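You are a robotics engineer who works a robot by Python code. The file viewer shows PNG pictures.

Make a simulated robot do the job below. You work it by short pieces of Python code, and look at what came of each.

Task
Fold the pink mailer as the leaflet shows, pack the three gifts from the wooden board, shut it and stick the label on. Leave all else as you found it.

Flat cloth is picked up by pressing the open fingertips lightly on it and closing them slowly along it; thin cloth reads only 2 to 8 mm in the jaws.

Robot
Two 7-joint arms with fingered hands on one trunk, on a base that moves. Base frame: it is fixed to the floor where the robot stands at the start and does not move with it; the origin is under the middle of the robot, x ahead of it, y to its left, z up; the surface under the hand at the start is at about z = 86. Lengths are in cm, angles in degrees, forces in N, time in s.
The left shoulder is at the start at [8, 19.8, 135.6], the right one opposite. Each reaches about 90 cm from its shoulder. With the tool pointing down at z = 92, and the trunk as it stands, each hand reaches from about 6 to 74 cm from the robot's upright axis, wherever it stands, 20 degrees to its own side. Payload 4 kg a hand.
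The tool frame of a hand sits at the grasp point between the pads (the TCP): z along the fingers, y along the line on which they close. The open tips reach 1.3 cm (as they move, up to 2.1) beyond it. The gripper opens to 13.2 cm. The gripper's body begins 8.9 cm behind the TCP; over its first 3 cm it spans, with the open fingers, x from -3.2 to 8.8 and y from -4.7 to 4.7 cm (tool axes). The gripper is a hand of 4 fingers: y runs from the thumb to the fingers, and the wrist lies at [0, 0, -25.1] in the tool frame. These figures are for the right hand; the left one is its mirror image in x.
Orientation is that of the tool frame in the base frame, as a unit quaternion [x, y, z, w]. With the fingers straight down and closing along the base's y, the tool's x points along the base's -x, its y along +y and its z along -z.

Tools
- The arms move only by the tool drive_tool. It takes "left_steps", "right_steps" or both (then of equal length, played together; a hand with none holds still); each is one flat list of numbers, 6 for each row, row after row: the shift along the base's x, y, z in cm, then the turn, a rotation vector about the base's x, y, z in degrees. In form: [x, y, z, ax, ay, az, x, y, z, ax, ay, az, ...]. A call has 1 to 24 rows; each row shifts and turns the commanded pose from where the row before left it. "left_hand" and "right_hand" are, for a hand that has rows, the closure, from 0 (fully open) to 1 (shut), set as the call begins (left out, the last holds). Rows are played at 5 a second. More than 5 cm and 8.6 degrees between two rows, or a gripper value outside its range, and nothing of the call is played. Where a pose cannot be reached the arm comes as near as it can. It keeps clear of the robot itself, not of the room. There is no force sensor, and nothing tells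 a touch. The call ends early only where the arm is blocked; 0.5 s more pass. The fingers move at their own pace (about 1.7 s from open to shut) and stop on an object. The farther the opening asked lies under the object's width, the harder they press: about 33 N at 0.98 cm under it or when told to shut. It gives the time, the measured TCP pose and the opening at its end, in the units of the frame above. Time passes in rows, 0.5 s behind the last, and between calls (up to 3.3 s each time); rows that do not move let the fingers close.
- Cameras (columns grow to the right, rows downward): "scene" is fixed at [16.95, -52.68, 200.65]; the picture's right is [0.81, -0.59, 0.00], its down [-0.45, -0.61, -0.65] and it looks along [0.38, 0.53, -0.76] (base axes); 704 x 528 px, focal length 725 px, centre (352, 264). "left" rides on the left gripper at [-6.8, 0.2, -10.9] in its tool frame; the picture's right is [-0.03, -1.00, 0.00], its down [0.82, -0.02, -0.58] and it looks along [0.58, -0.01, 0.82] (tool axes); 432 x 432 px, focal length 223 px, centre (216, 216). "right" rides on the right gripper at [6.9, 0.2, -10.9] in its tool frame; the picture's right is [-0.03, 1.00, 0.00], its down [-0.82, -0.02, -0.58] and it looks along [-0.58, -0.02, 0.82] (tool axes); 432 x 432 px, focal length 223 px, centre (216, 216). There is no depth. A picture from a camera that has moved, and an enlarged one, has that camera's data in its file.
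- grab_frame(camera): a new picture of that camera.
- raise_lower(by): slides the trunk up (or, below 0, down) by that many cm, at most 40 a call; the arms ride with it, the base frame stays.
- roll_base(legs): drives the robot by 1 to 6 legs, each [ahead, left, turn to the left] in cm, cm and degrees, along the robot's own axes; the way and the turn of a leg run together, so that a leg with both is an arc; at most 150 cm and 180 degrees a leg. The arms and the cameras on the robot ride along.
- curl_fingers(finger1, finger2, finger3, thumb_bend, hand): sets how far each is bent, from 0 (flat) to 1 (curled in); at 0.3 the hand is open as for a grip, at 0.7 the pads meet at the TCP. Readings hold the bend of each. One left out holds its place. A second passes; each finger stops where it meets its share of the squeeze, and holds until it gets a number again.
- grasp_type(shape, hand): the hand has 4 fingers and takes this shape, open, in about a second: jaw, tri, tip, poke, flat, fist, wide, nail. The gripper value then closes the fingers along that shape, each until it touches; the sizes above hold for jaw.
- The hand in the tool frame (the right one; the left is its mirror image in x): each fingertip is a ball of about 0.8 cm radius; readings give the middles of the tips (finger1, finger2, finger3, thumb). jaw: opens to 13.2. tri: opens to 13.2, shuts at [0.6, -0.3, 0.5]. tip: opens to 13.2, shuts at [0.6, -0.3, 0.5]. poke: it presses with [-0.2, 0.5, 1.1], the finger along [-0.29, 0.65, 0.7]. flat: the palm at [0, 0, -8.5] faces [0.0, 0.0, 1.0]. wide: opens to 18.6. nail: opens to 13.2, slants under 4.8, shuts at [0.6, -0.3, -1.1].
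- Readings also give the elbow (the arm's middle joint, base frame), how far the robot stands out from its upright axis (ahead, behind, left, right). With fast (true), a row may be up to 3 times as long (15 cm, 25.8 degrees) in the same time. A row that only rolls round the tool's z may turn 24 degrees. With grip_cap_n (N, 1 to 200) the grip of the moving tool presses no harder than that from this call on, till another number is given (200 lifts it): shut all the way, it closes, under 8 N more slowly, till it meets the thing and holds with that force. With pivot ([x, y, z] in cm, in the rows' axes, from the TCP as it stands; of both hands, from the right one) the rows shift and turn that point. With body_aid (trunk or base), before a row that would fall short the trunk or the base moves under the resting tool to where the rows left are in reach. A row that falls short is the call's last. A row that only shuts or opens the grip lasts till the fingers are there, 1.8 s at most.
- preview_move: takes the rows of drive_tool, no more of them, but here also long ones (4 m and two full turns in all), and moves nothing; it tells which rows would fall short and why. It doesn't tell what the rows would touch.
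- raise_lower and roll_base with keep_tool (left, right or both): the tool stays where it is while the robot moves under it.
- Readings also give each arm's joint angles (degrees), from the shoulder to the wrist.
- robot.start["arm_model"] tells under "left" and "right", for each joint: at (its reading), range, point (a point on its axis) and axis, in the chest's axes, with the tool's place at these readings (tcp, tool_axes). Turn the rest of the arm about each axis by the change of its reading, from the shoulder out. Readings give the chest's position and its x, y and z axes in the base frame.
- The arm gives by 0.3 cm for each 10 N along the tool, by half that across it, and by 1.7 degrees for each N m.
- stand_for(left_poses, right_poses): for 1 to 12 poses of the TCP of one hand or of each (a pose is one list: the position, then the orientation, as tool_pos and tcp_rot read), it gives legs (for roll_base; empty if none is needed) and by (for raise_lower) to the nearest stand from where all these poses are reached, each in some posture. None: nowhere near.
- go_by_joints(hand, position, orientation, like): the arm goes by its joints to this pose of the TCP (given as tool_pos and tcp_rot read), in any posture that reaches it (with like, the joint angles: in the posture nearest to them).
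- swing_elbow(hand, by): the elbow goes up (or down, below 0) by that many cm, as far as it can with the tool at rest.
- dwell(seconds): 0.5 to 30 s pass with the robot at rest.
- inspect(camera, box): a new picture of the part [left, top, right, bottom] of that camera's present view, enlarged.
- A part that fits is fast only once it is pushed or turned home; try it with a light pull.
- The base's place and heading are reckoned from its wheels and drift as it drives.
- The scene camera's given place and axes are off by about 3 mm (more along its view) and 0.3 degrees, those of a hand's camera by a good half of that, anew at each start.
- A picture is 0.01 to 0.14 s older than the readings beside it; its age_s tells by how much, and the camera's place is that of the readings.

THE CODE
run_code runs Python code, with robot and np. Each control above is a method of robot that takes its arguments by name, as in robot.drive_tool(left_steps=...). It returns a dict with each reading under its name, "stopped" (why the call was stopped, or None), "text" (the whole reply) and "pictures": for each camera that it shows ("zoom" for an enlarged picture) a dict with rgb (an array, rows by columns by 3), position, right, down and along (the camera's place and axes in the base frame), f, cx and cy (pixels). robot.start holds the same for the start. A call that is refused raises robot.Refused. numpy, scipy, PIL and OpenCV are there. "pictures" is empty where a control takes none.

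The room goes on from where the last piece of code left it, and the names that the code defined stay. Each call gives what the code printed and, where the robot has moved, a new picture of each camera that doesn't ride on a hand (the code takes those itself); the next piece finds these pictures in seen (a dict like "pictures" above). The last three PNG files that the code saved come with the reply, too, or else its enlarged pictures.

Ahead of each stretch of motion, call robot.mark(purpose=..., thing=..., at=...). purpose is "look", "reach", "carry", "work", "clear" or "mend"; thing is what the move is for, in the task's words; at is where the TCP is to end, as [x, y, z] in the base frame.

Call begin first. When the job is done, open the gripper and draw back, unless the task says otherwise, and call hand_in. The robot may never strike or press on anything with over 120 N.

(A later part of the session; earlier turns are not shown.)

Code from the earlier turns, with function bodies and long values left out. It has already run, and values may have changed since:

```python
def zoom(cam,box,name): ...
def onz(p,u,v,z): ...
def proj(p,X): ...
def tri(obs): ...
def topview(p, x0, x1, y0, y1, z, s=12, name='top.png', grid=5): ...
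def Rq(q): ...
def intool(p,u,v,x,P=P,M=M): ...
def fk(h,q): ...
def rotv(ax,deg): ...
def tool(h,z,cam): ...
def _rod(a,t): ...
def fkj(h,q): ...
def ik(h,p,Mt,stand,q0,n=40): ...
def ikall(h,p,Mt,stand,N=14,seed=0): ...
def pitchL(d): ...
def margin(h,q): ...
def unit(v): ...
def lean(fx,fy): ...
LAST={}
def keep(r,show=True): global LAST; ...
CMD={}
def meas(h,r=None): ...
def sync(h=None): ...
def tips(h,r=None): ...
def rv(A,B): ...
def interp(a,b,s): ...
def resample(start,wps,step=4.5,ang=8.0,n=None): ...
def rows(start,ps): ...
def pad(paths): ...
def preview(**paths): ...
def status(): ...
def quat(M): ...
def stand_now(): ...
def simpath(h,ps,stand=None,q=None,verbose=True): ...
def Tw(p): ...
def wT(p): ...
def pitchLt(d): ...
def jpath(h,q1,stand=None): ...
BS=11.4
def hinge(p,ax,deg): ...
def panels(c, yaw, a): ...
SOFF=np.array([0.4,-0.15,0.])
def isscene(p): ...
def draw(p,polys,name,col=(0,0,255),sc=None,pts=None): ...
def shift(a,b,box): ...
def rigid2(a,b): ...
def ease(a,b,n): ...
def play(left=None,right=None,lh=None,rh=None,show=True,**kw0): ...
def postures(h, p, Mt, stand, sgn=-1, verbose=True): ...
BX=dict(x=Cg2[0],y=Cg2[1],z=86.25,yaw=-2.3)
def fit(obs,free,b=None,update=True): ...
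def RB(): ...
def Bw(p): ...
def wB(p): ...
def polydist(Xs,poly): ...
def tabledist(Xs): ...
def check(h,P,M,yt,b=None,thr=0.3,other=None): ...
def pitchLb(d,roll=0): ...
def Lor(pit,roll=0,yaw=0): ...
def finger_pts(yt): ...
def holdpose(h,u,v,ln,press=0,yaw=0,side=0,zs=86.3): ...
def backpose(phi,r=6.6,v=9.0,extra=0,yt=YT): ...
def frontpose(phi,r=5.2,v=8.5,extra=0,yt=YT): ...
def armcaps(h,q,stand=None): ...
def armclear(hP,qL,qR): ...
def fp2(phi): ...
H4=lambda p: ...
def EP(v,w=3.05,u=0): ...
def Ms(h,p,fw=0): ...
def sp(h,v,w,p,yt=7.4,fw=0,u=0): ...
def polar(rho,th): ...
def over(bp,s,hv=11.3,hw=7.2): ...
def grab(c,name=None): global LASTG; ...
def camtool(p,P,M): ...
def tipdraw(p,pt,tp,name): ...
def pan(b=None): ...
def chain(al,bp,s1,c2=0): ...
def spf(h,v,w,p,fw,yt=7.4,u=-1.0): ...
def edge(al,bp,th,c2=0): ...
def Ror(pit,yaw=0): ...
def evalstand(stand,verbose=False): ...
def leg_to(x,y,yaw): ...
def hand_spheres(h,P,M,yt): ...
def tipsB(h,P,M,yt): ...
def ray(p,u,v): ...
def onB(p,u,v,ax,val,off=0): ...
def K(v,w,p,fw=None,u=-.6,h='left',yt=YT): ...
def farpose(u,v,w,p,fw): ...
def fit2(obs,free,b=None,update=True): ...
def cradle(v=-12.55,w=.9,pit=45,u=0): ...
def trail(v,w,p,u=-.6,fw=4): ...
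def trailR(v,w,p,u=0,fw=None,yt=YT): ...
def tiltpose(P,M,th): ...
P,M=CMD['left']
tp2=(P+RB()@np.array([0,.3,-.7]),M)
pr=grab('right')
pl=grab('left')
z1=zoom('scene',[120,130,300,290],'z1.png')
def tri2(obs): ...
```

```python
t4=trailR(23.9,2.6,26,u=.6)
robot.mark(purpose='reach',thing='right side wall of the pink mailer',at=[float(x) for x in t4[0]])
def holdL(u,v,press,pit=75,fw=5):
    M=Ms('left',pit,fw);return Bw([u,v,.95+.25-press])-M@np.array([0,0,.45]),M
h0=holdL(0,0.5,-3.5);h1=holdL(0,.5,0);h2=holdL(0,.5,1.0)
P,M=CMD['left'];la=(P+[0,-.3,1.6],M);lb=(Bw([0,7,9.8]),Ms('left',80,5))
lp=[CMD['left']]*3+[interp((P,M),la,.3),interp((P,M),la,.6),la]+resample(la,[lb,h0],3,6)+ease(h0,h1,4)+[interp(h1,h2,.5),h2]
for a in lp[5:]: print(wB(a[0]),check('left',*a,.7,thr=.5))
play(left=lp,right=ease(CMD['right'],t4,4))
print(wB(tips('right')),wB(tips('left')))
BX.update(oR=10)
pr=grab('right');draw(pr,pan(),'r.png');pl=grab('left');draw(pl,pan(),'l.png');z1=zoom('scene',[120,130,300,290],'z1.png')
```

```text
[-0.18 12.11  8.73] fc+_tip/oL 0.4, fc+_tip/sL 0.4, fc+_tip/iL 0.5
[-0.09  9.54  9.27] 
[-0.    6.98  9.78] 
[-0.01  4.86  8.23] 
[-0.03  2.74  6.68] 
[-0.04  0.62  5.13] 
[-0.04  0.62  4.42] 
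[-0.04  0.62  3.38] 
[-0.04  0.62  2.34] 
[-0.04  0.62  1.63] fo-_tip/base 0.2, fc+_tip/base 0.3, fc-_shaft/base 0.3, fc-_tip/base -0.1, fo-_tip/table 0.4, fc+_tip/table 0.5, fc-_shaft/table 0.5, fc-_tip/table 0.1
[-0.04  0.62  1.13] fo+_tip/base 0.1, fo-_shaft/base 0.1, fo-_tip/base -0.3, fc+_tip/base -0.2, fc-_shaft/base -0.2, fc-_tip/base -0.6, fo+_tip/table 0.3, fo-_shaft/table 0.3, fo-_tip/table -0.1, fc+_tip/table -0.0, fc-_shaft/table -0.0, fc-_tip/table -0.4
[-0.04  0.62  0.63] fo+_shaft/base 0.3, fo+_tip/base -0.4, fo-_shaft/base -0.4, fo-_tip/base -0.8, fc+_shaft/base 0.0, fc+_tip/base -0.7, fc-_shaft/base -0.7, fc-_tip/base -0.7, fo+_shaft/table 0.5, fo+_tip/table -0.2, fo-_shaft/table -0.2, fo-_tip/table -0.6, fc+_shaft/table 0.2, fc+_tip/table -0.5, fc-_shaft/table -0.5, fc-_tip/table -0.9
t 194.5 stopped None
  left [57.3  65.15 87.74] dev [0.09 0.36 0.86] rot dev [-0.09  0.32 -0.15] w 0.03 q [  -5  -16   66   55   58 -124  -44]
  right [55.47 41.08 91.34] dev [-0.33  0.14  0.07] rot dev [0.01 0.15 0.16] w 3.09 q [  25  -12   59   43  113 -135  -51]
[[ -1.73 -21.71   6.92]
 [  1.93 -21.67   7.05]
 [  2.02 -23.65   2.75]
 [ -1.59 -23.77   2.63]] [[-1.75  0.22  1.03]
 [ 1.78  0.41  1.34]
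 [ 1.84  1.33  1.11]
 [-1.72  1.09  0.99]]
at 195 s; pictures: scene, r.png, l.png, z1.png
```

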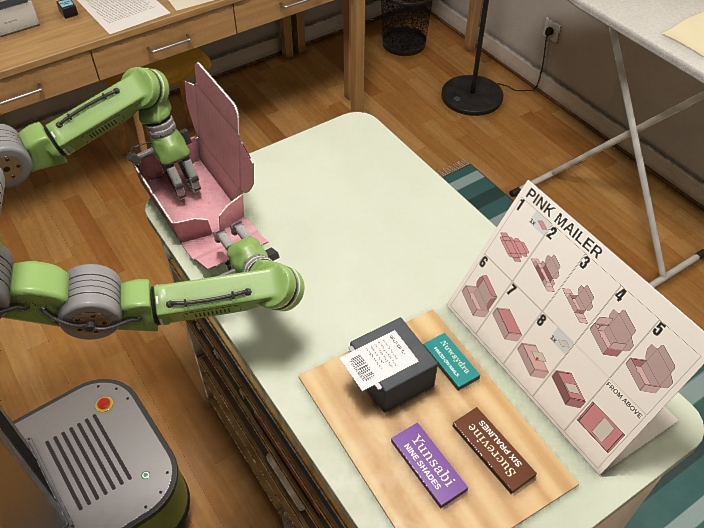

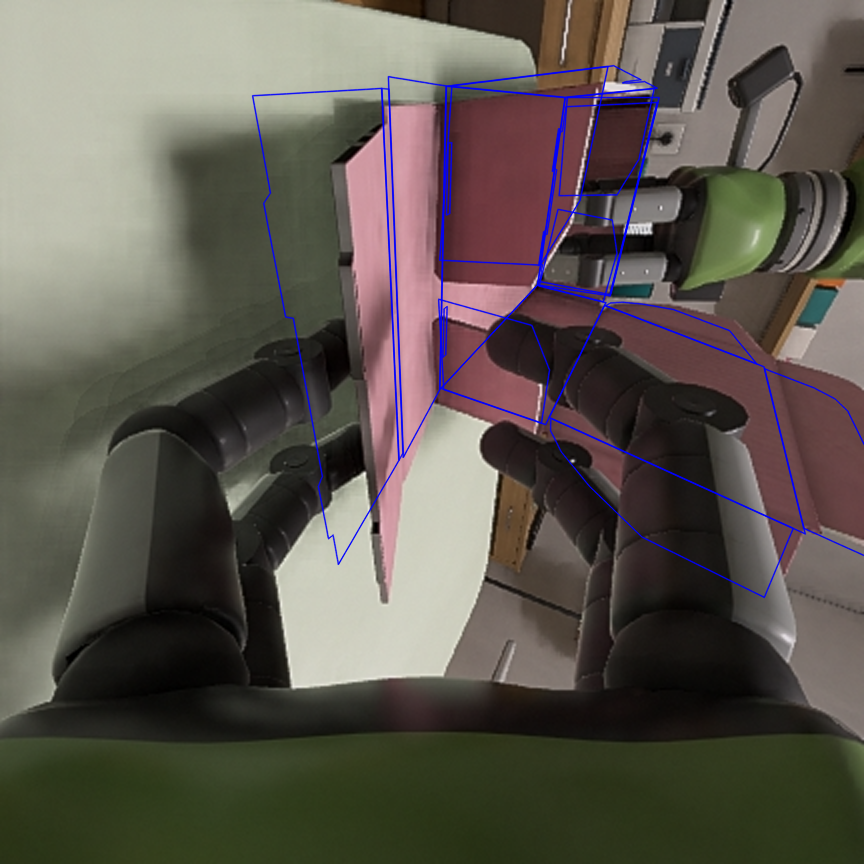

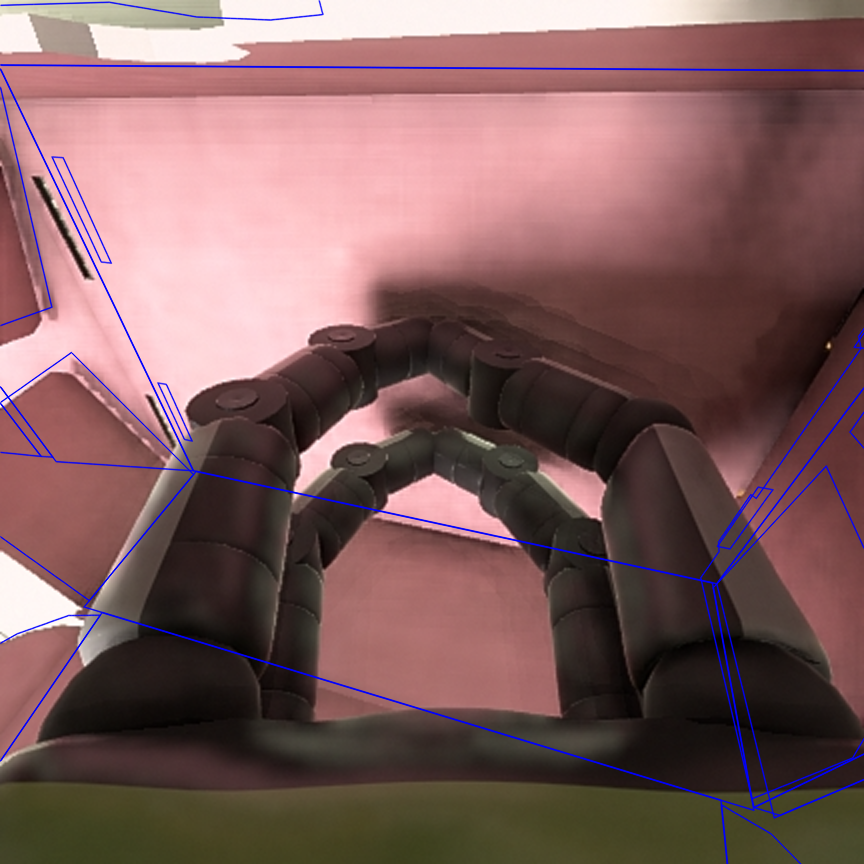

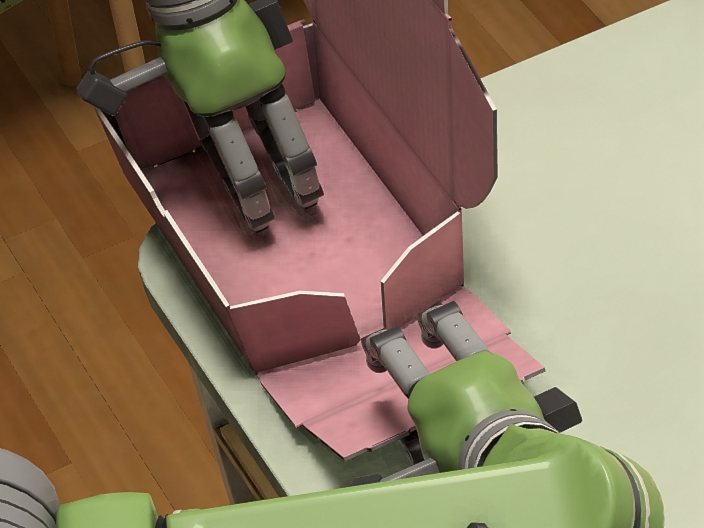

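```python
BX.update(oR=16,beR=2,c2R=1)
obs=[(pr,'iR',11,339,165,2),(pr,'iR',2,385,600,2),(pr,'oR',3,389,106,2),(pr,'base',0,441,103,2),(pr,'base',1,439,402,2),(pr,'f',1,600,82,2),(pr,'efR',4,440,279,2),(pr,'ebR',4,438,320,2),
(pl,'slotR-1',1,42,176,2),(pl,'slotR-1',0,94,277,2),(pl,'slotR1',3,147,395,2),(pl,'b',1,80,615,2)]+[(z1,)+o+(1,) for o in [('iR',11,344,457),('iR',2,544,370),('oR',3,297,427),('oR',2,510,332),('base',0,257,374),('base',1,464,286),('f',1,229,307),('b',1,461,211),('f',7,98,110),('b',2,313,24),('efR',3,344,295),('ebR',3,385,283),('lid',1,450,18)]]
fit2(obs,['x','y','yaw','f','b','oR','beR','efR','ebR','lid'])
draw(pr,pan(),'r.png');draw(z1,pan(),'s.png',sc=1);print(wB(tips('right')),wB(tips('left')))
```

```text
{'x': 57.31, 'y': 63.3, 'yaw': -3.0, 'f': 84.66, 'b': 83.43, 'oR': 14.23, 'beR': 9.19, 'efR': 76.17, 'ebR': 70.63, 'lid': 1.69} res mm [-0.7 -1.2  1.2  1.2 -0.8  0.1 -3.1 -0.9 -1.9 -0.2  3.1 -1.1 -1.5 -0.7 -2.8 -1.7  1.3 -0.1  0.7 -0.7 -0.1 -2.1 -0.  -2.   2.2 -0.2  2.3 -2.   1.8
 -1.9  1.  -1.8  1.7 -0.1  1.2 -1.1  1.2 -1.1  1.6 -2.6 -1.3 -3.   0.9 -2.8  1.  -2.4  1.8 -2.4 -0.  -0.1]
[[ -2.53 -20.78   6.92]
 [  1.13 -20.85   7.05]
 [  1.16 -22.83   2.75]
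 [ -2.45 -22.85   2.63]] [[-1.91  1.14  1.03]
 [ 1.63  1.23  1.34]
 [ 1.71  2.15  1.11]
 [-1.85  2.    0.99]]
at 195 s; pictures: r.png, s.png
```

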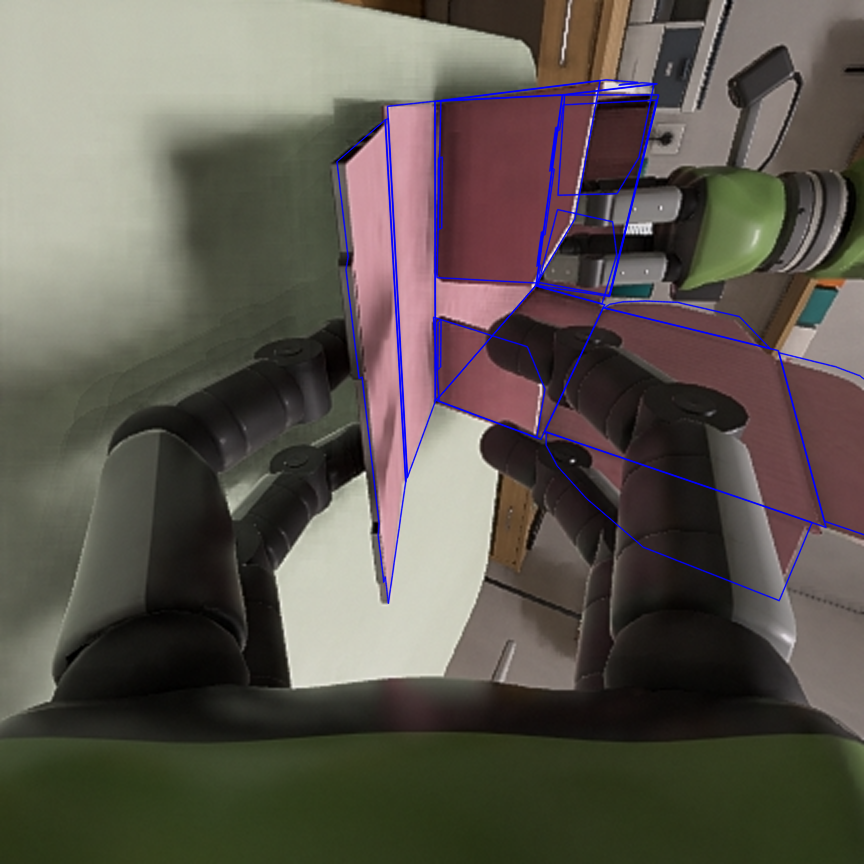

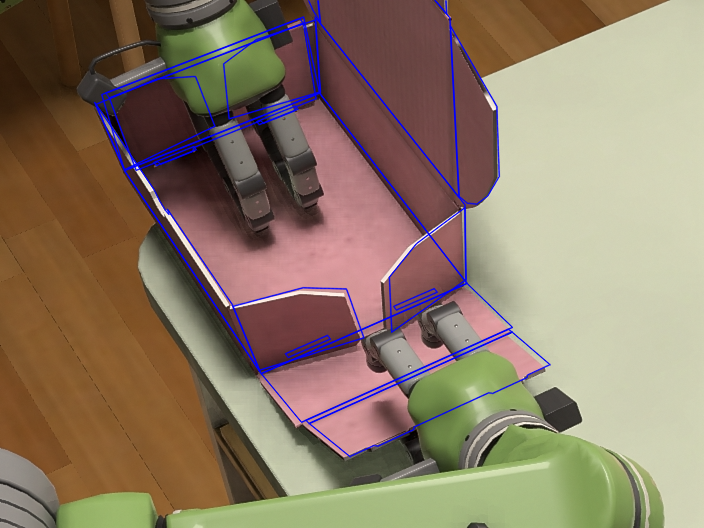

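```python
def arcR(th,rho=11.9,p=26,u=-.2): return trailR(BS+rho*np.cos(np.radians(th)),rho*np.sin(np.radians(th)),p,u=u)
robot.mark(purpose='work',thing='right side wall of the pink mailer',at=[float(x) for x in arcR(105,11.7)[0]])
play(right=[arcR(t,u=-.5) for t in (17,23,30,37,44,51,57)])
print(wB(tips('right')),wB(tips('left')))
BX.update(oR=50,beR=20,c2R=8)
pr=grab('right');draw(pr,pan(),'r.png');pl=grab('left');draw(pl,pan(),'l.png');z1=zoom('scene',[120,130,300,290],'z1.png')
```

```text
t 196.4 stopped None
  left [57.33 65.13 87.74] dev [0.12 0.34 0.86] rot dev [-0.1   0.09 -0.12] w 0.03 q [  -5  -16   66   55   58 -124  -44]
  right [55.7  46.3  98.83] dev [-0.12  0.2   0.18] rot dev [-0.18  0.23 -0.13] w 3.11 q [  17  -20   71   49  116 -134  -39]
[[ -2.6  -15.59  14.4 ]
 [  1.05 -15.58  14.53]
 [  1.11 -17.5   10.72]
 [ -2.48 -17.67  10.13]] [[-1.88  1.12  1.03]
 [ 1.66  1.21  1.35]
 [ 1.74  2.13  1.11]
 [-1.82  1.99  0.98]]
at 196 s; pictures: scene, r.png, l.png, z1.png
```

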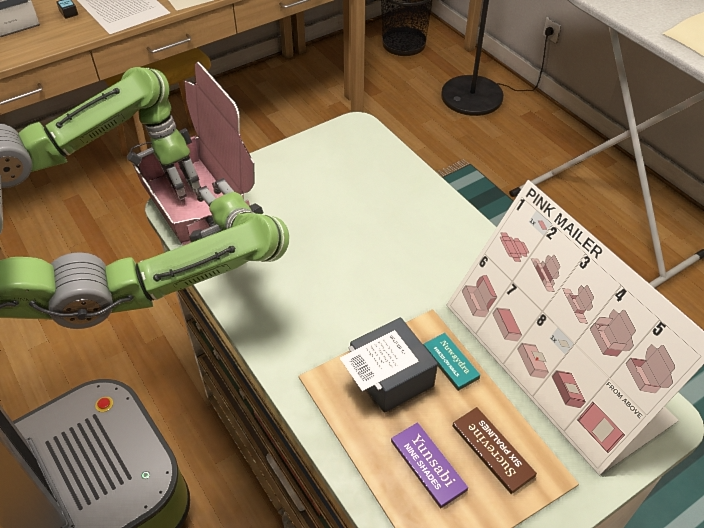

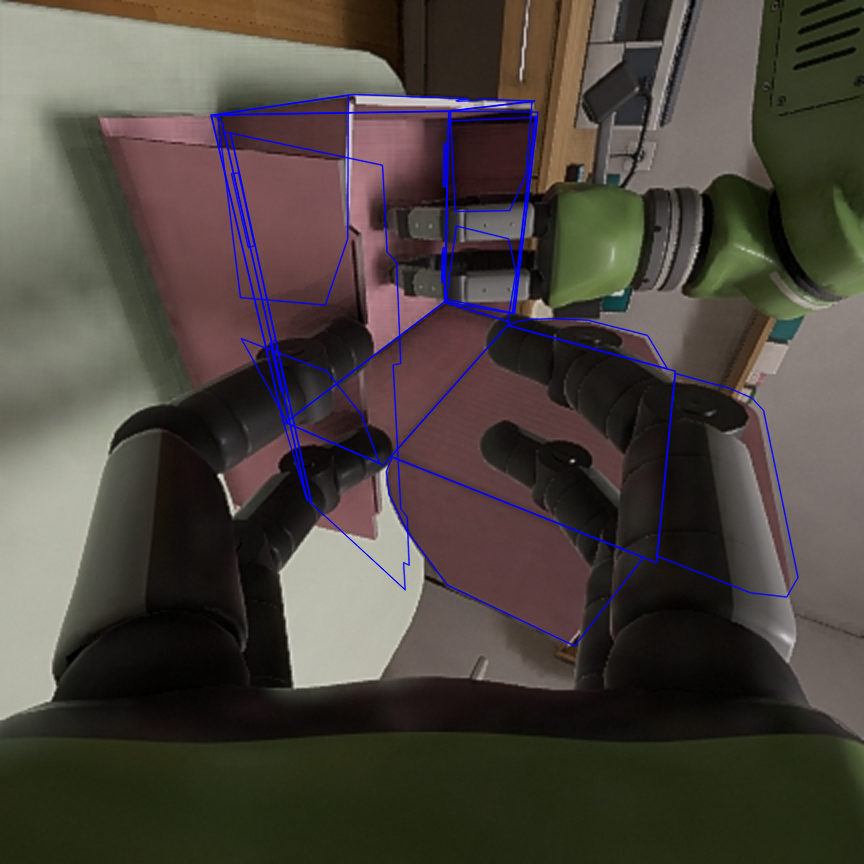

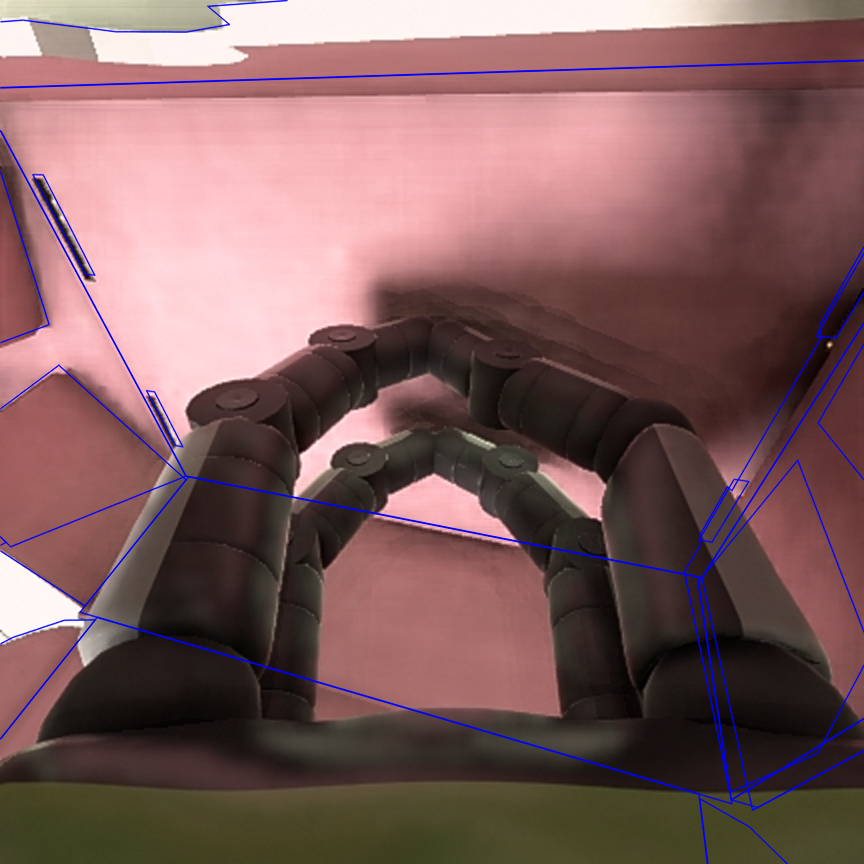

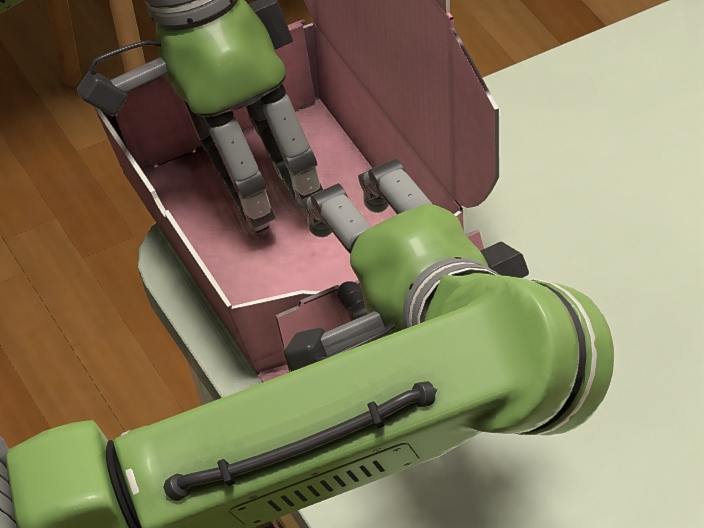

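```python
BX.update(oR=22,beR=75,c2R=25)
obs=[(pr,'iR',11,345,160,2),(pr,'iR',2,376,540,2),(pr,'oR',3,100,119,2),(pr,'iR',0,112,138,2),(pr,'f',1,350,98,2),(z1,'iR',11,277,316,1),(z1,'f',1,230,306,1),(z1,'base',0,258,373,1),(z1,'lid',1,450,18,1),(z1,'dR',5,497,111,1)]
fit2(obs,['f','b','oR','beR','c2R'])
draw(pr,pan(),'r.png');z2=zoom('left',[0,70,130,260],'z2.png');print([np.round(wB(p),1).tolist() for p in pan()['iR'][[0,1,2,11]]],LAST['right_fingertips'])
```

```text
{'f': 85.19, 'b': 83.51, 'oR': 24.44, 'beR': 75.42, 'c2R': 27.65} res mm [-1.3 -2.2  1.3 -0.1  0.2  0.1  0.1 -1.6  1.8 -0.6  0.6 -0.7  1.2 -0.9  1.3  0.3 -0.2 -0.  -0.2 -1.8]
[[-7.1, -17.9, 3.4], [7.2, -17.9, 3.4], [6.8, -16.8, 9.9], [-6.8, -16.8, 9.9]] [[1.82, 2.34, 0.48], [-1.84, 2.35, 0.5], [-1.77, -1.92, 0.46], [1.84, -2.42, 0.5]]
at 196 s; pictures: r.png, z2.png
```

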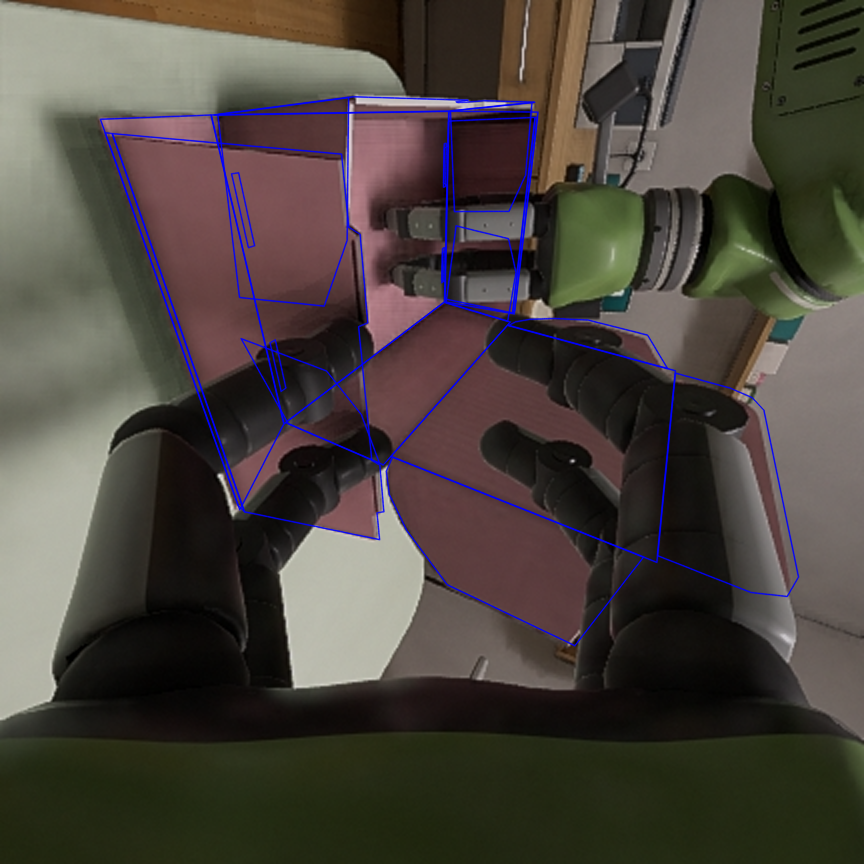

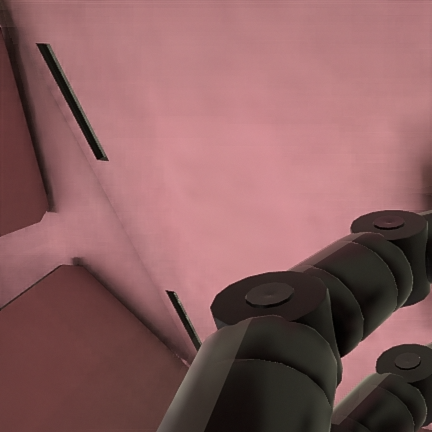

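```python
TR=lambda v,w,p,u=0: trailR(v,w,p,u=u,fw=3*np.sin(np.radians(p)),yt=2.38)
wp=[TR(19.3,9.3,32,-.4),TR(21.2,8.1,42,-.3),TR(22.6,6.3,55),TR(22,4.0,63),TR(20.3,1.55,67)]
rp=resample(CMD['right'],wp,1.8,7)
b=dict(BX);b.update(oR=20,beR=35,c2R=12)
for a in rp[3:]: print(np.round(tipsB('right',*a,2.38)[:2,1:],1).tolist(),check('right',*a,2.38,b=b,thr=.3))
simpath('right',rp+resample(rp[-1],[TR(17.6,1.25,67),TR(14.75,5.1,90),TR(12.35,5.8,90)],2,6))
robot.mark(purpose='mend',thing='right ears and side wall of the pink mailer',at=[float(x) for x in wp[-1][0]])
P,M=CMD['left'];hl=(P+[0,.1,-.3],M)
play(right=rp,left=[CMD['left']]*3+[hl])
print(wB(tips('right')))
BX.update(b)
pr=grab('right');draw(pr,pan(),'r.png');z2=zoom('left',[0,70,130,260],'z2.png');z1=zoom('scene',[120,130,300,290],'z1.png')
```

```text
[[-18.5, 9.6], [-22.3, 6.7]] fc-_tip/iR 0.1, fo-_tip/iR 0.0
[[-18.4, 8.0], [-22.4, 5.5]] 
[[-17.8, 6.3], [-22.0, 4.1]] 
[[-16.9, 4.8], [-21.2, 2.8]] 
[[-15.9, 3.3], [-20.3, 1.5]] 
right max err 0.00 at 0 qmin [ -23  -22   72   39   46 -137  -40] qmax [  18  -11   79   54  111 -122  -16] end [ -23  -11   79   39   46 -131  -16] elbow minz 108
t 198.5 stopped None
  left [57.41 65.19 87.53] dev [0.2  0.3  0.95] rot dev [ 0.26  0.16 -0.35] w 0.03 q [  -5  -17   68   53   58 -123  -45]
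  right [56.22 44.56 89.46] dev [-0.07 -0.46  0.27] rot dev [-1.71  0.16  0.43] w 5.52 q [   0  -18   64   64   70 -131  -34]
[[ -1.97 -16.43   3.53]
 [  1.69 -16.38   3.68]
 [  1.71 -20.73   1.99]
 [ -1.76 -22.31   0.86]]
at 199 s; pictures: scene, r.png, z2.png, z1.png
```

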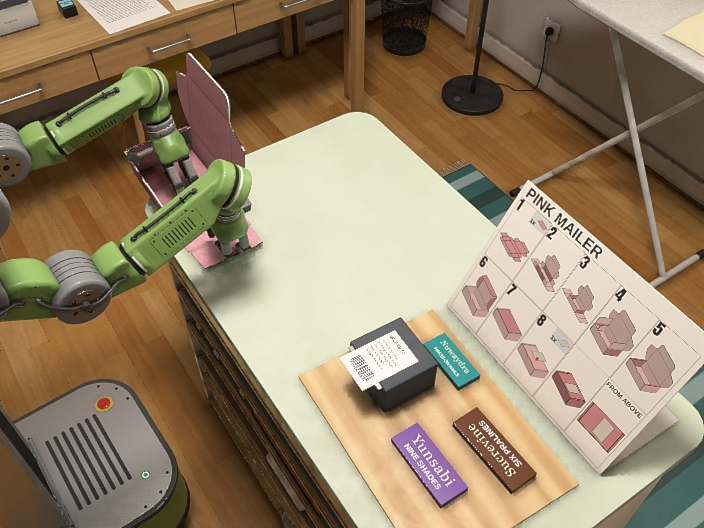

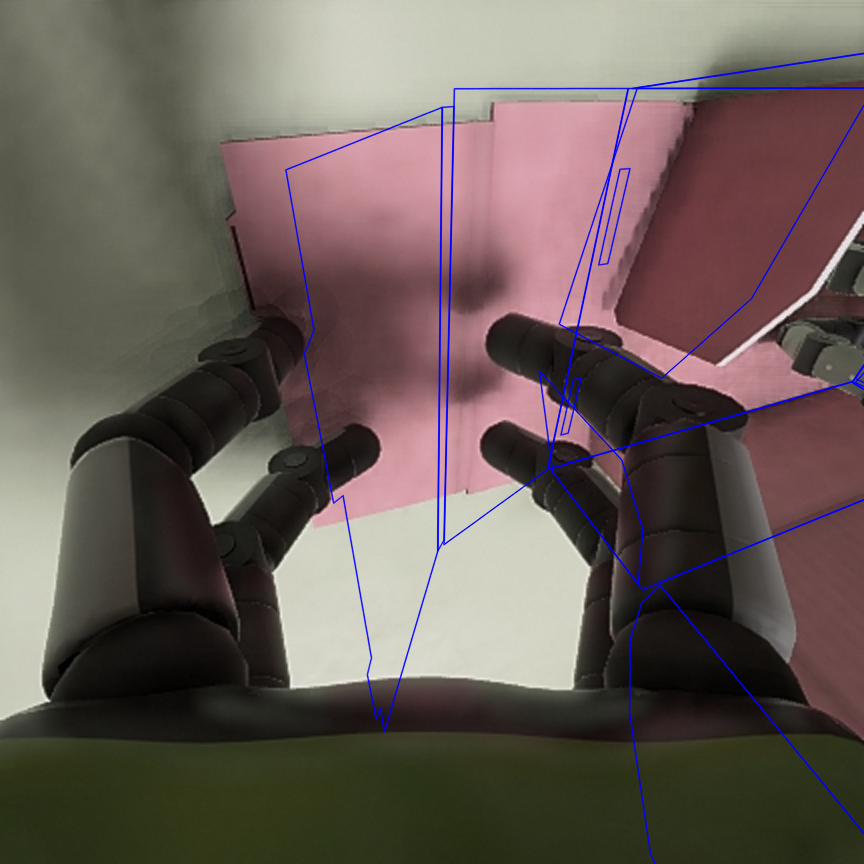

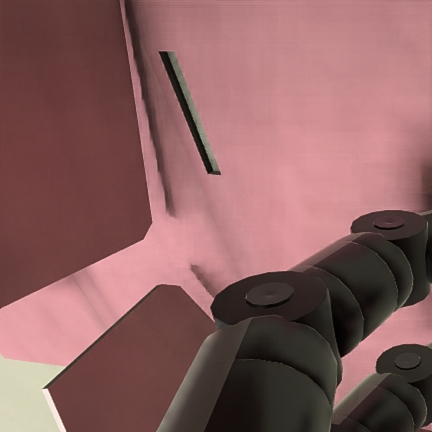

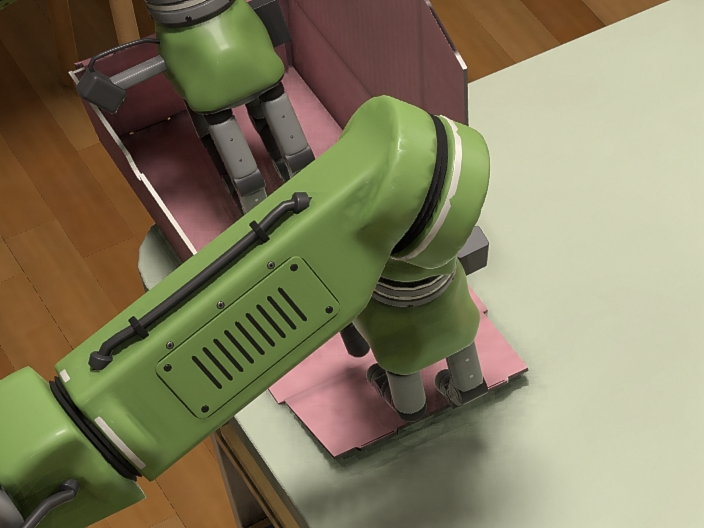

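```python
P,M=meas('right')
ra=(CMD['right'][0]+RB()@np.array([0,-1.2,3]),CMD['right'][1]);rb=TR(24.5,9.5,50)
robot.mark(purpose='mend',thing='right side wall of the pink mailer',at=[float(x) for x in rb[0]])
play(right=resample(CMD['right'],[ra,rb],2,6))
print(LAST['right_fingertips'],wB(tips('right')))
BX.update(y=65.6,oR=10,beR=15,c2R=5)
pr=grab('right');draw(pr,pan(),'r.png');pl=grab('left');draw(pl,pan(),'l.png');z1=zoom('scene',[110,120,290,280],'z1.png')
```

```text
t 201.5 stopped None
  left [57.41 65.15 87.52] dev [0.2  0.26 0.94] rot dev [-0.11 -0.02 -0.11] w 0.03 q [  -5  -17   68   53   58 -123  -45]
  right [55.92 40.44 97.71] dev [-0.12  0.11  0.05] rot dev [-0.29 -0.19  0.13] w 3.18 q [  16  -20   79   51  100 -145  -30]
[[1.82, 2.34, 0.48], [-1.84, 2.35, 0.5], [-1.75, -2.32, 0.5], [1.82, -2.41, 0.54]] [[ -2.07 -20.8   12.51]
 [  1.59 -20.77  12.66]
 [  1.64 -24.36   9.67]
 [ -1.93 -24.41   9.43]]
at 201 s; pictures: scene, r.png, l.png, z1.png
```

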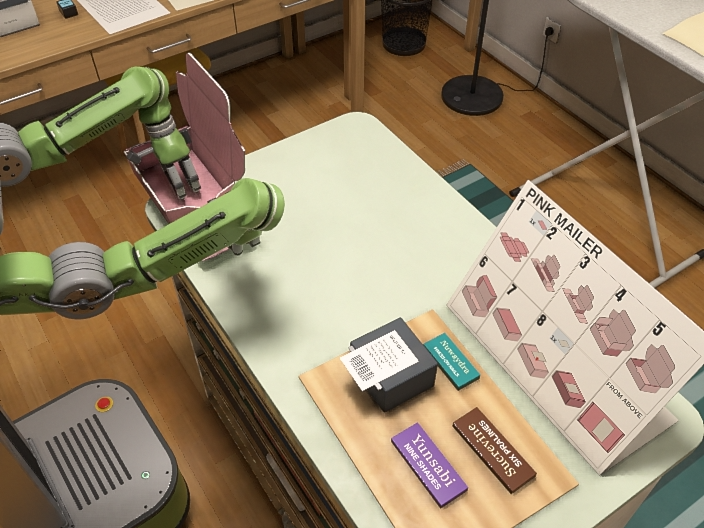

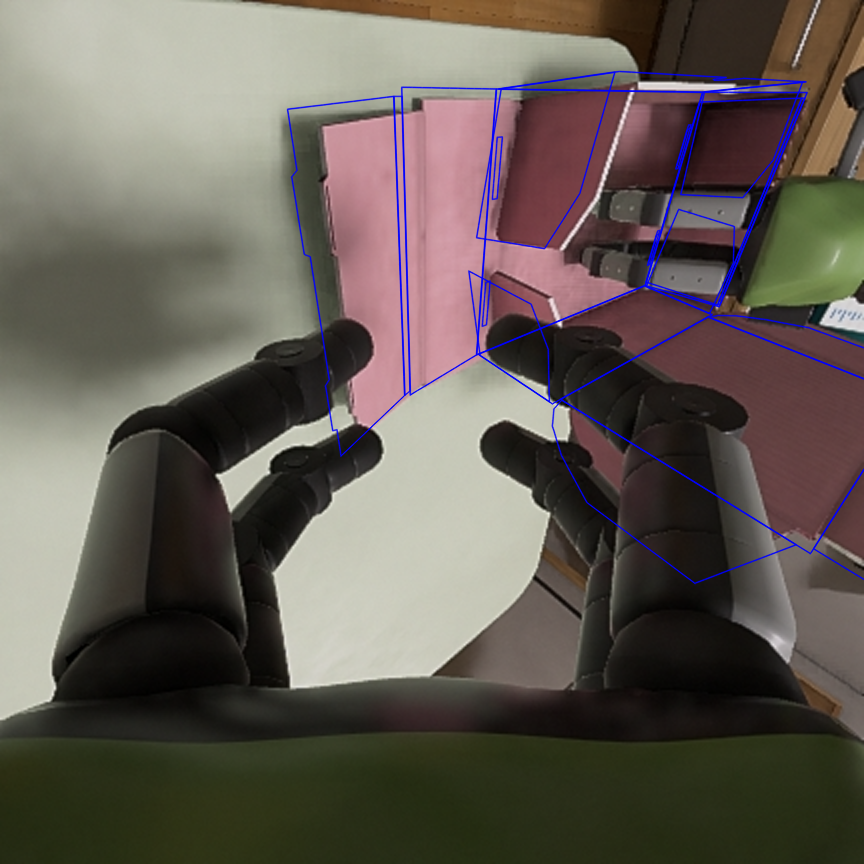

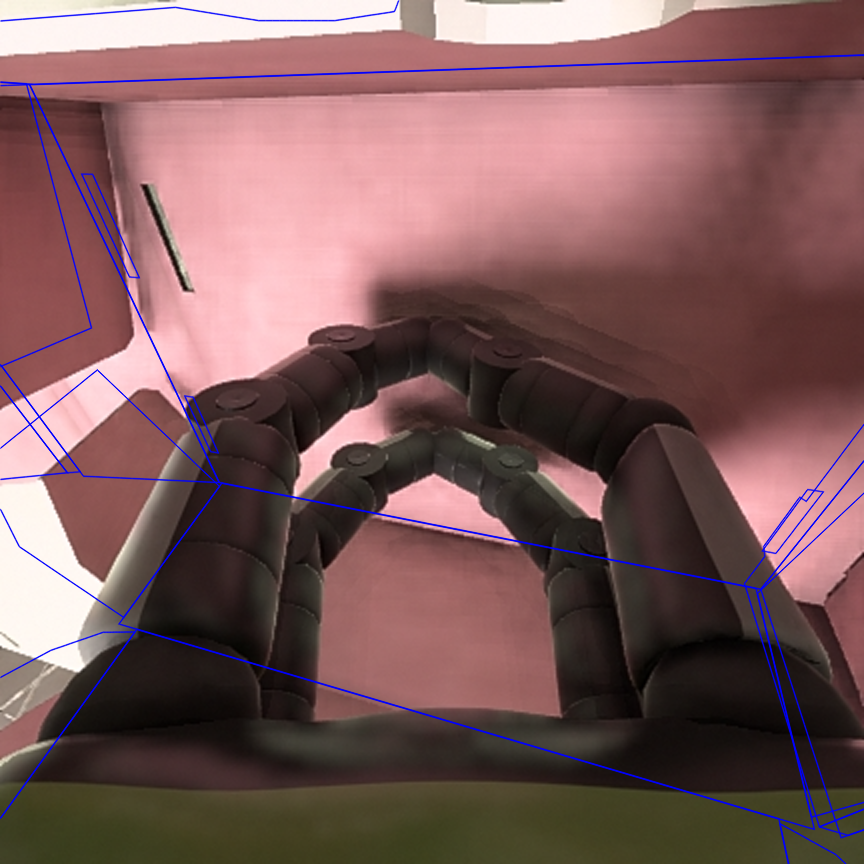

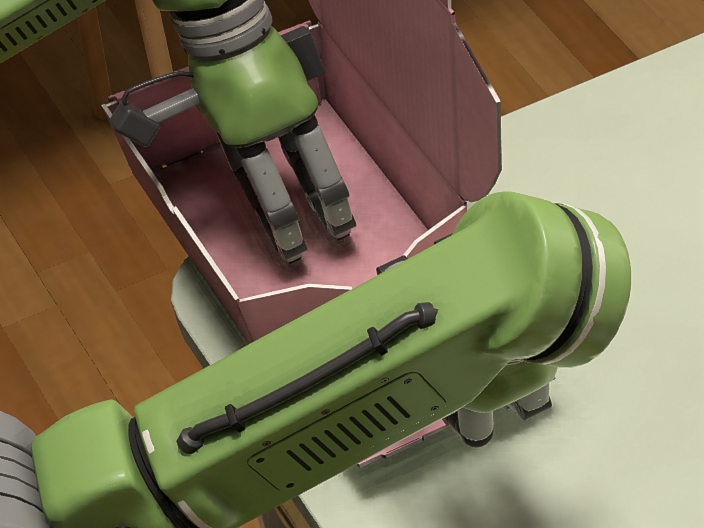

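```python
BX.update(y=67.3)
obs=[(pr,'iR',11,321,126,2),(pr,'oR',3,423,98,2),(pr,'base',0,521,99,2),(pr,'oR',2,425,386,2),(pr,'f',1,634,86,2),(pr,'efR',4,497,238,2),(pr,'efR',3,562,248,2),(pr,'ebR',3,552,297,2),
(pl,'slotR-1',1,153,183,2),(pl,'slotR-1',0,194,290,2),(pl,'base',0,102,99,2),(pl,'base',2,826,603,2),(pl,'ebR',3,45,476,2)]+[(z1,)+o+(1,) for o in [('iR',11,360,465),('f',1,239,300),('b',1,468,205),('f',7,103,106),('lid',1,452,12),('dR',5,499,103)]]
fit2(obs,['x','y','yaw','f','b','oR','beR','efR','ebR','lid'])
draw(pr,pan(),'r.png');draw(z1,pan(),'s.png',sc=1);print(wB(tips('right')),wB(tips('left')),[wB(Tw([u,0,0])) for u in (6,17)])
print([np.round(wB(p),1).tolist() for p in pan()['iR'][[0,1,2,11]]])
```

```text
{'x': 57.64, 'y': 67.57, 'yaw': -2.37, 'f': 85.59, 'b': 85.54, 'oR': 2.7, 'beR': 19.64, 'efR': 73.42, 'ebR': 71.82, 'lid': -1.02} res mm [-0.2 -0.3 -0.2  1.1 -0.3 -1.   0.8 -1.   4.9 -1.1 -0.9  0.1  0.7  0.8  0.8 -0.7  0.   2.3 -0.3  0.8 -2.9  0.2 -0.2  0.3 -1.9 -0.2  1.6 -1.1  1.5
 -2.  -0.6 -2.5  1.1 -2.2 -0.1 -0.2 -0.4 -1.9]
[[ -2.44 -25.05  12.51]
 [  1.21 -25.06  12.66]
 [  1.22 -28.66   9.67]
 [ -2.34 -28.67   9.43]] [[-1.98 -3.11  0.85]
 [ 1.61 -3.06  1.13]
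 [ 1.7  -2.15  0.9 ]
 [-1.98 -2.31  0.83]] [array([-4.63,  2.15, -0.1 ]), array([ 6.37,  2.17, -0.1 ])]
[[-7.2, -18.9, 0.5], [7.2, -18.9, 0.5], [6.8, -25.0, 3.0], [-6.9, -25.0, 3.0]]
at 201 s; pictures: r.png, s.png
```

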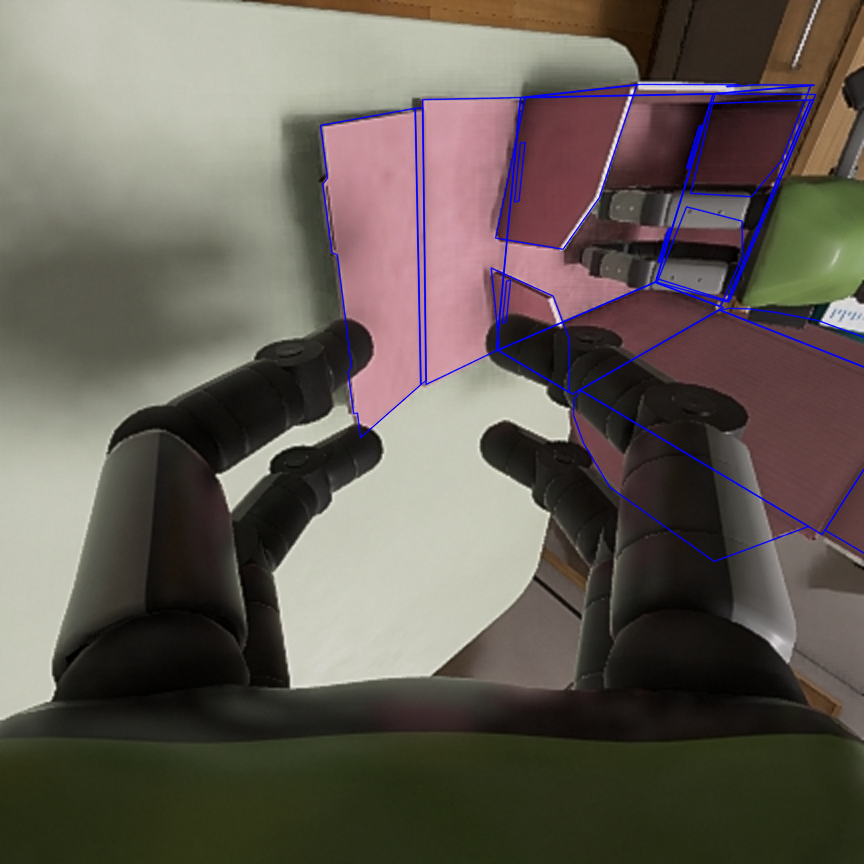

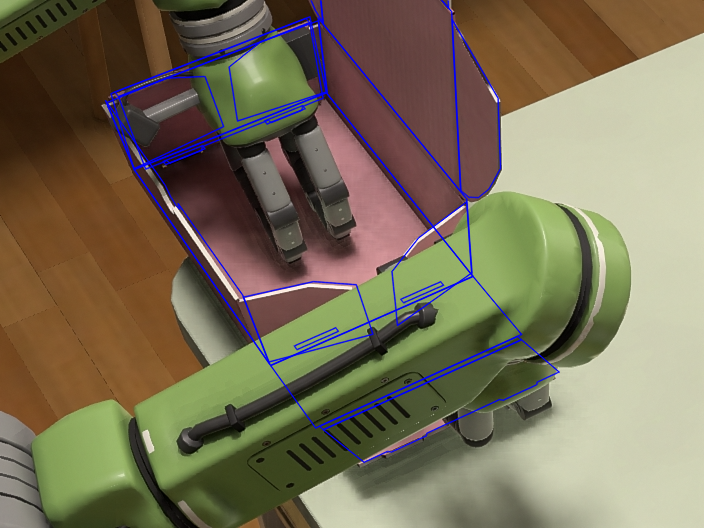

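```python
s0=TR(28.2,4.0,36);s1=TR(27.0,1.25,32);s2=TR(24.0,1.2,32)
pc=(s2[0]+[0,0,-.5],s2[1])
rp=resample(CMD['right'],[s0,s1],2.5,6)+ease(s1,s2,3)
for a in rp: print(np.round(tipsB('right',*a,2.38)[:2,1:],1).tolist(),check('right',*a,2.38,thr=.3))
print(check('right',*pc,.7,thr=.3))
robot.mark(purpose='mend',thing='pink mailer',at=[float(x) for x in pc[0]])
play(right=rp)
print(wB(tips('right')))
pr=grab('right');draw(pr,pan(),'r.png')
```

```text
[[-25.2, 10.7], [-28.6, 7.4]] 
[[-25.3, 9.0], [-28.3, 5.3]] 
[[-25.2, 7.2], [-27.9, 3.3]] 
[[-24.5, 5.2], [-27.0, 1.2]] fc-_shaft/table 0.1, fo-_shaft/table 0.2
[[-23.6, 5.2], [-26.1, 1.2]] fc-_shaft/table 0.1, fo-_shaft/table 0.2
[[-22.4, 5.2], [-24.9, 1.2]] fc-_shaft/table 0.1, fo-_shaft/table 0.2
[[-21.5, 5.2], [-24.0, 1.2]] fc-_shaft/table 0.0, fo-_shaft/table 0.1
fc-_shaft/iR -0.2, fc-_tip/iR -0.7, fo-_shaft/iR -0.3, fo-_tip/iR -0.8
t 203.4 stopped None
  left [57.41 65.14 87.52] dev [0.2  0.25 0.94] rot dev [-0.09  0.3  -0.27] w 0.03 q [  -5  -17   68   53   58 -123  -45]
  right [56.62 44.71 89.79] dev [0.01 0.28 0.06] rot dev [ 0.08 -0.12  0.25] w 3.18 q [  17  -12   57   46  103 -128  -52]
[[ -1.95 -21.24   5.22]
 [  1.71 -21.21   5.32]
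 [  1.75 -23.67   1.36]
 [ -1.82 -23.7    1.16]]
at 203 s; pictures: scene, r.png
```

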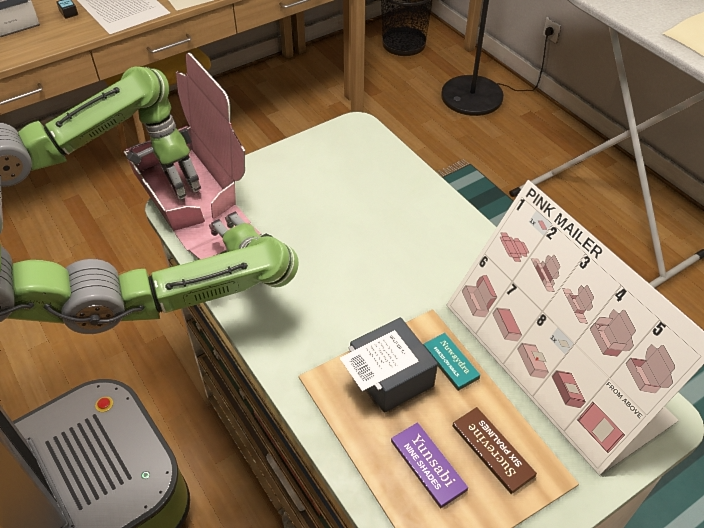

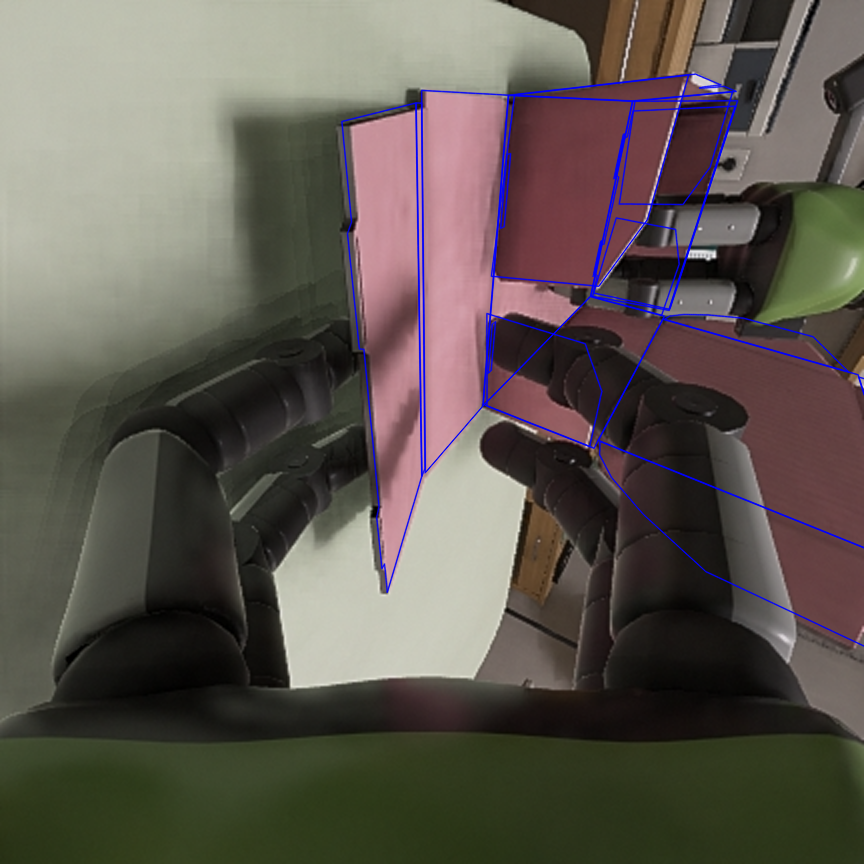

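```python
pc=(s2[0]+[0,0,-.3],s2[1])
play(right=[s2,pc,pc,pc,pc],rh=1.0)
print(LAST['right_fingertips'],wB(tips('right')))
hu=holdL(0,1.6,-1.8)
play(left=[(CMD['left'][0]+[0,0,1.2],CMD['left'][1]),(CMD['left'][0]+[0,.5,2.6],CMD['left'][1]),hu])
print(LAST['right_fingertips'])
pr=grab('right');draw(pr,pan(),'r.png')
```

```text
t 205.3 stopped None
  left [57.42 65.14 87.52] dev [0.21 0.25 0.94] rot dev [-0.1   0.08 -0.24] w 0.03 q [  -5  -17   68   53   58 -123  -45]
  right [56.65 44.85 89.54] dev [0.04 0.42 0.11] rot dev [ 0.24 -0.17  0.09] w 0.0 q [  17  -12   57   46  103 -128  -53]
[[1.81, 0.46, 0.41], [-1.82, 0.47, 0.52], [-1.82, -0.68, 0.41], [1.83, -0.54, 0.43]] [[ -1.86 -22.15   3.41]
 [  1.77 -22.05   3.47]
 [  1.8  -22.75   2.55]
 [ -1.85 -22.66   2.55]]
t 206.5 stopped None
  left [57.72 69.35 89.66] dev [ 0.05  0.07 -0.02] rot dev [-0.18  0.02 -0.33] w 0.03 q [   1  -18   72   53   62 -128  -45]
  right [56.71 44.62 89.48] dev [0.1  0.19 0.05] rot dev [ 0.08 -0.11 -0.01] w 0.0 q [  17  -12   57   46  103 -128  -53]
[[1.81, 0.46, 0.41], [-1.82, 0.47, 0.52], [-1.82, -0.68, 0.41], [1.83, -0.54, 0.43]]
at 207 s; pictures: scene, r.png
```

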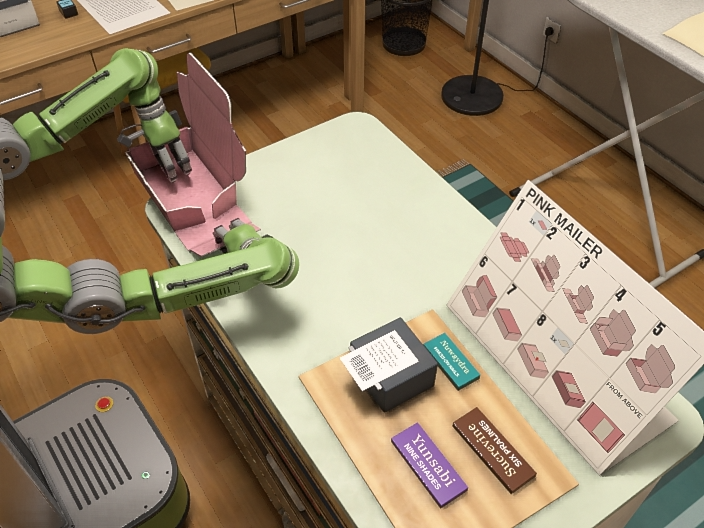

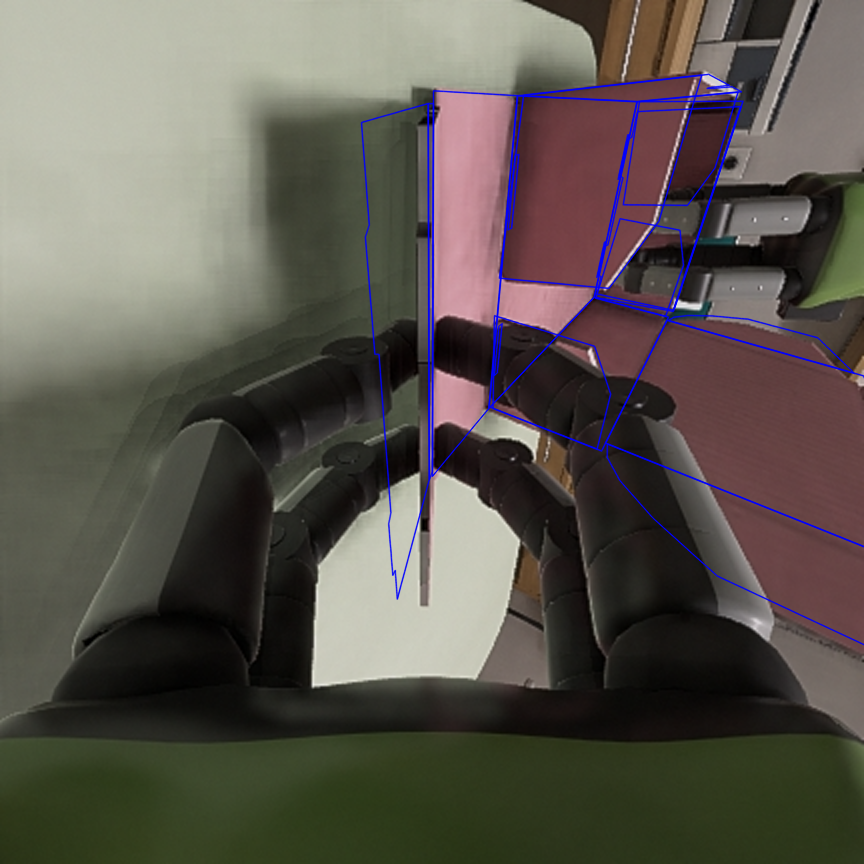

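```python
y0=meas('right')[0].copy()
robot.mark(purpose='mend',thing='pink mailer',at=[float(x) for x in y0+[0,-17.5,0]])
keep(robot.roll_base(legs=[leg_to(7.0,38.1,0.3)]),False);sync();status();print(stand_now())
d=meas('right')[0]-y0;BX.update(x=BX['x']+d[0],y=BX['y']+d[1],oR=5,beR=27)
ps=grab('scene');pr=grab('right');draw(pr,pan(),'r.png');pl=grab('left');draw(pl,pan(),'l.png');draw(ps,pan(),'s.png')
```

```text
t 208.7 stopped None
  left [57.63 51.3  89.77] dev [0. 0. 0.] rot dev [0. 0. 0.] w 0.03 q [   1  -19   72   53   62 -128  -45]
  right [56.62 26.74 89.35] dev [0. 0. 0.] rot dev [0. 0. 0.] w 0.0 q [  17  -12   57   46  103 -128  -53]
(7.02, 37.37, 0.5, 131.58)
at 209 s; pictures: scene, r.png, l.png, s.png
```

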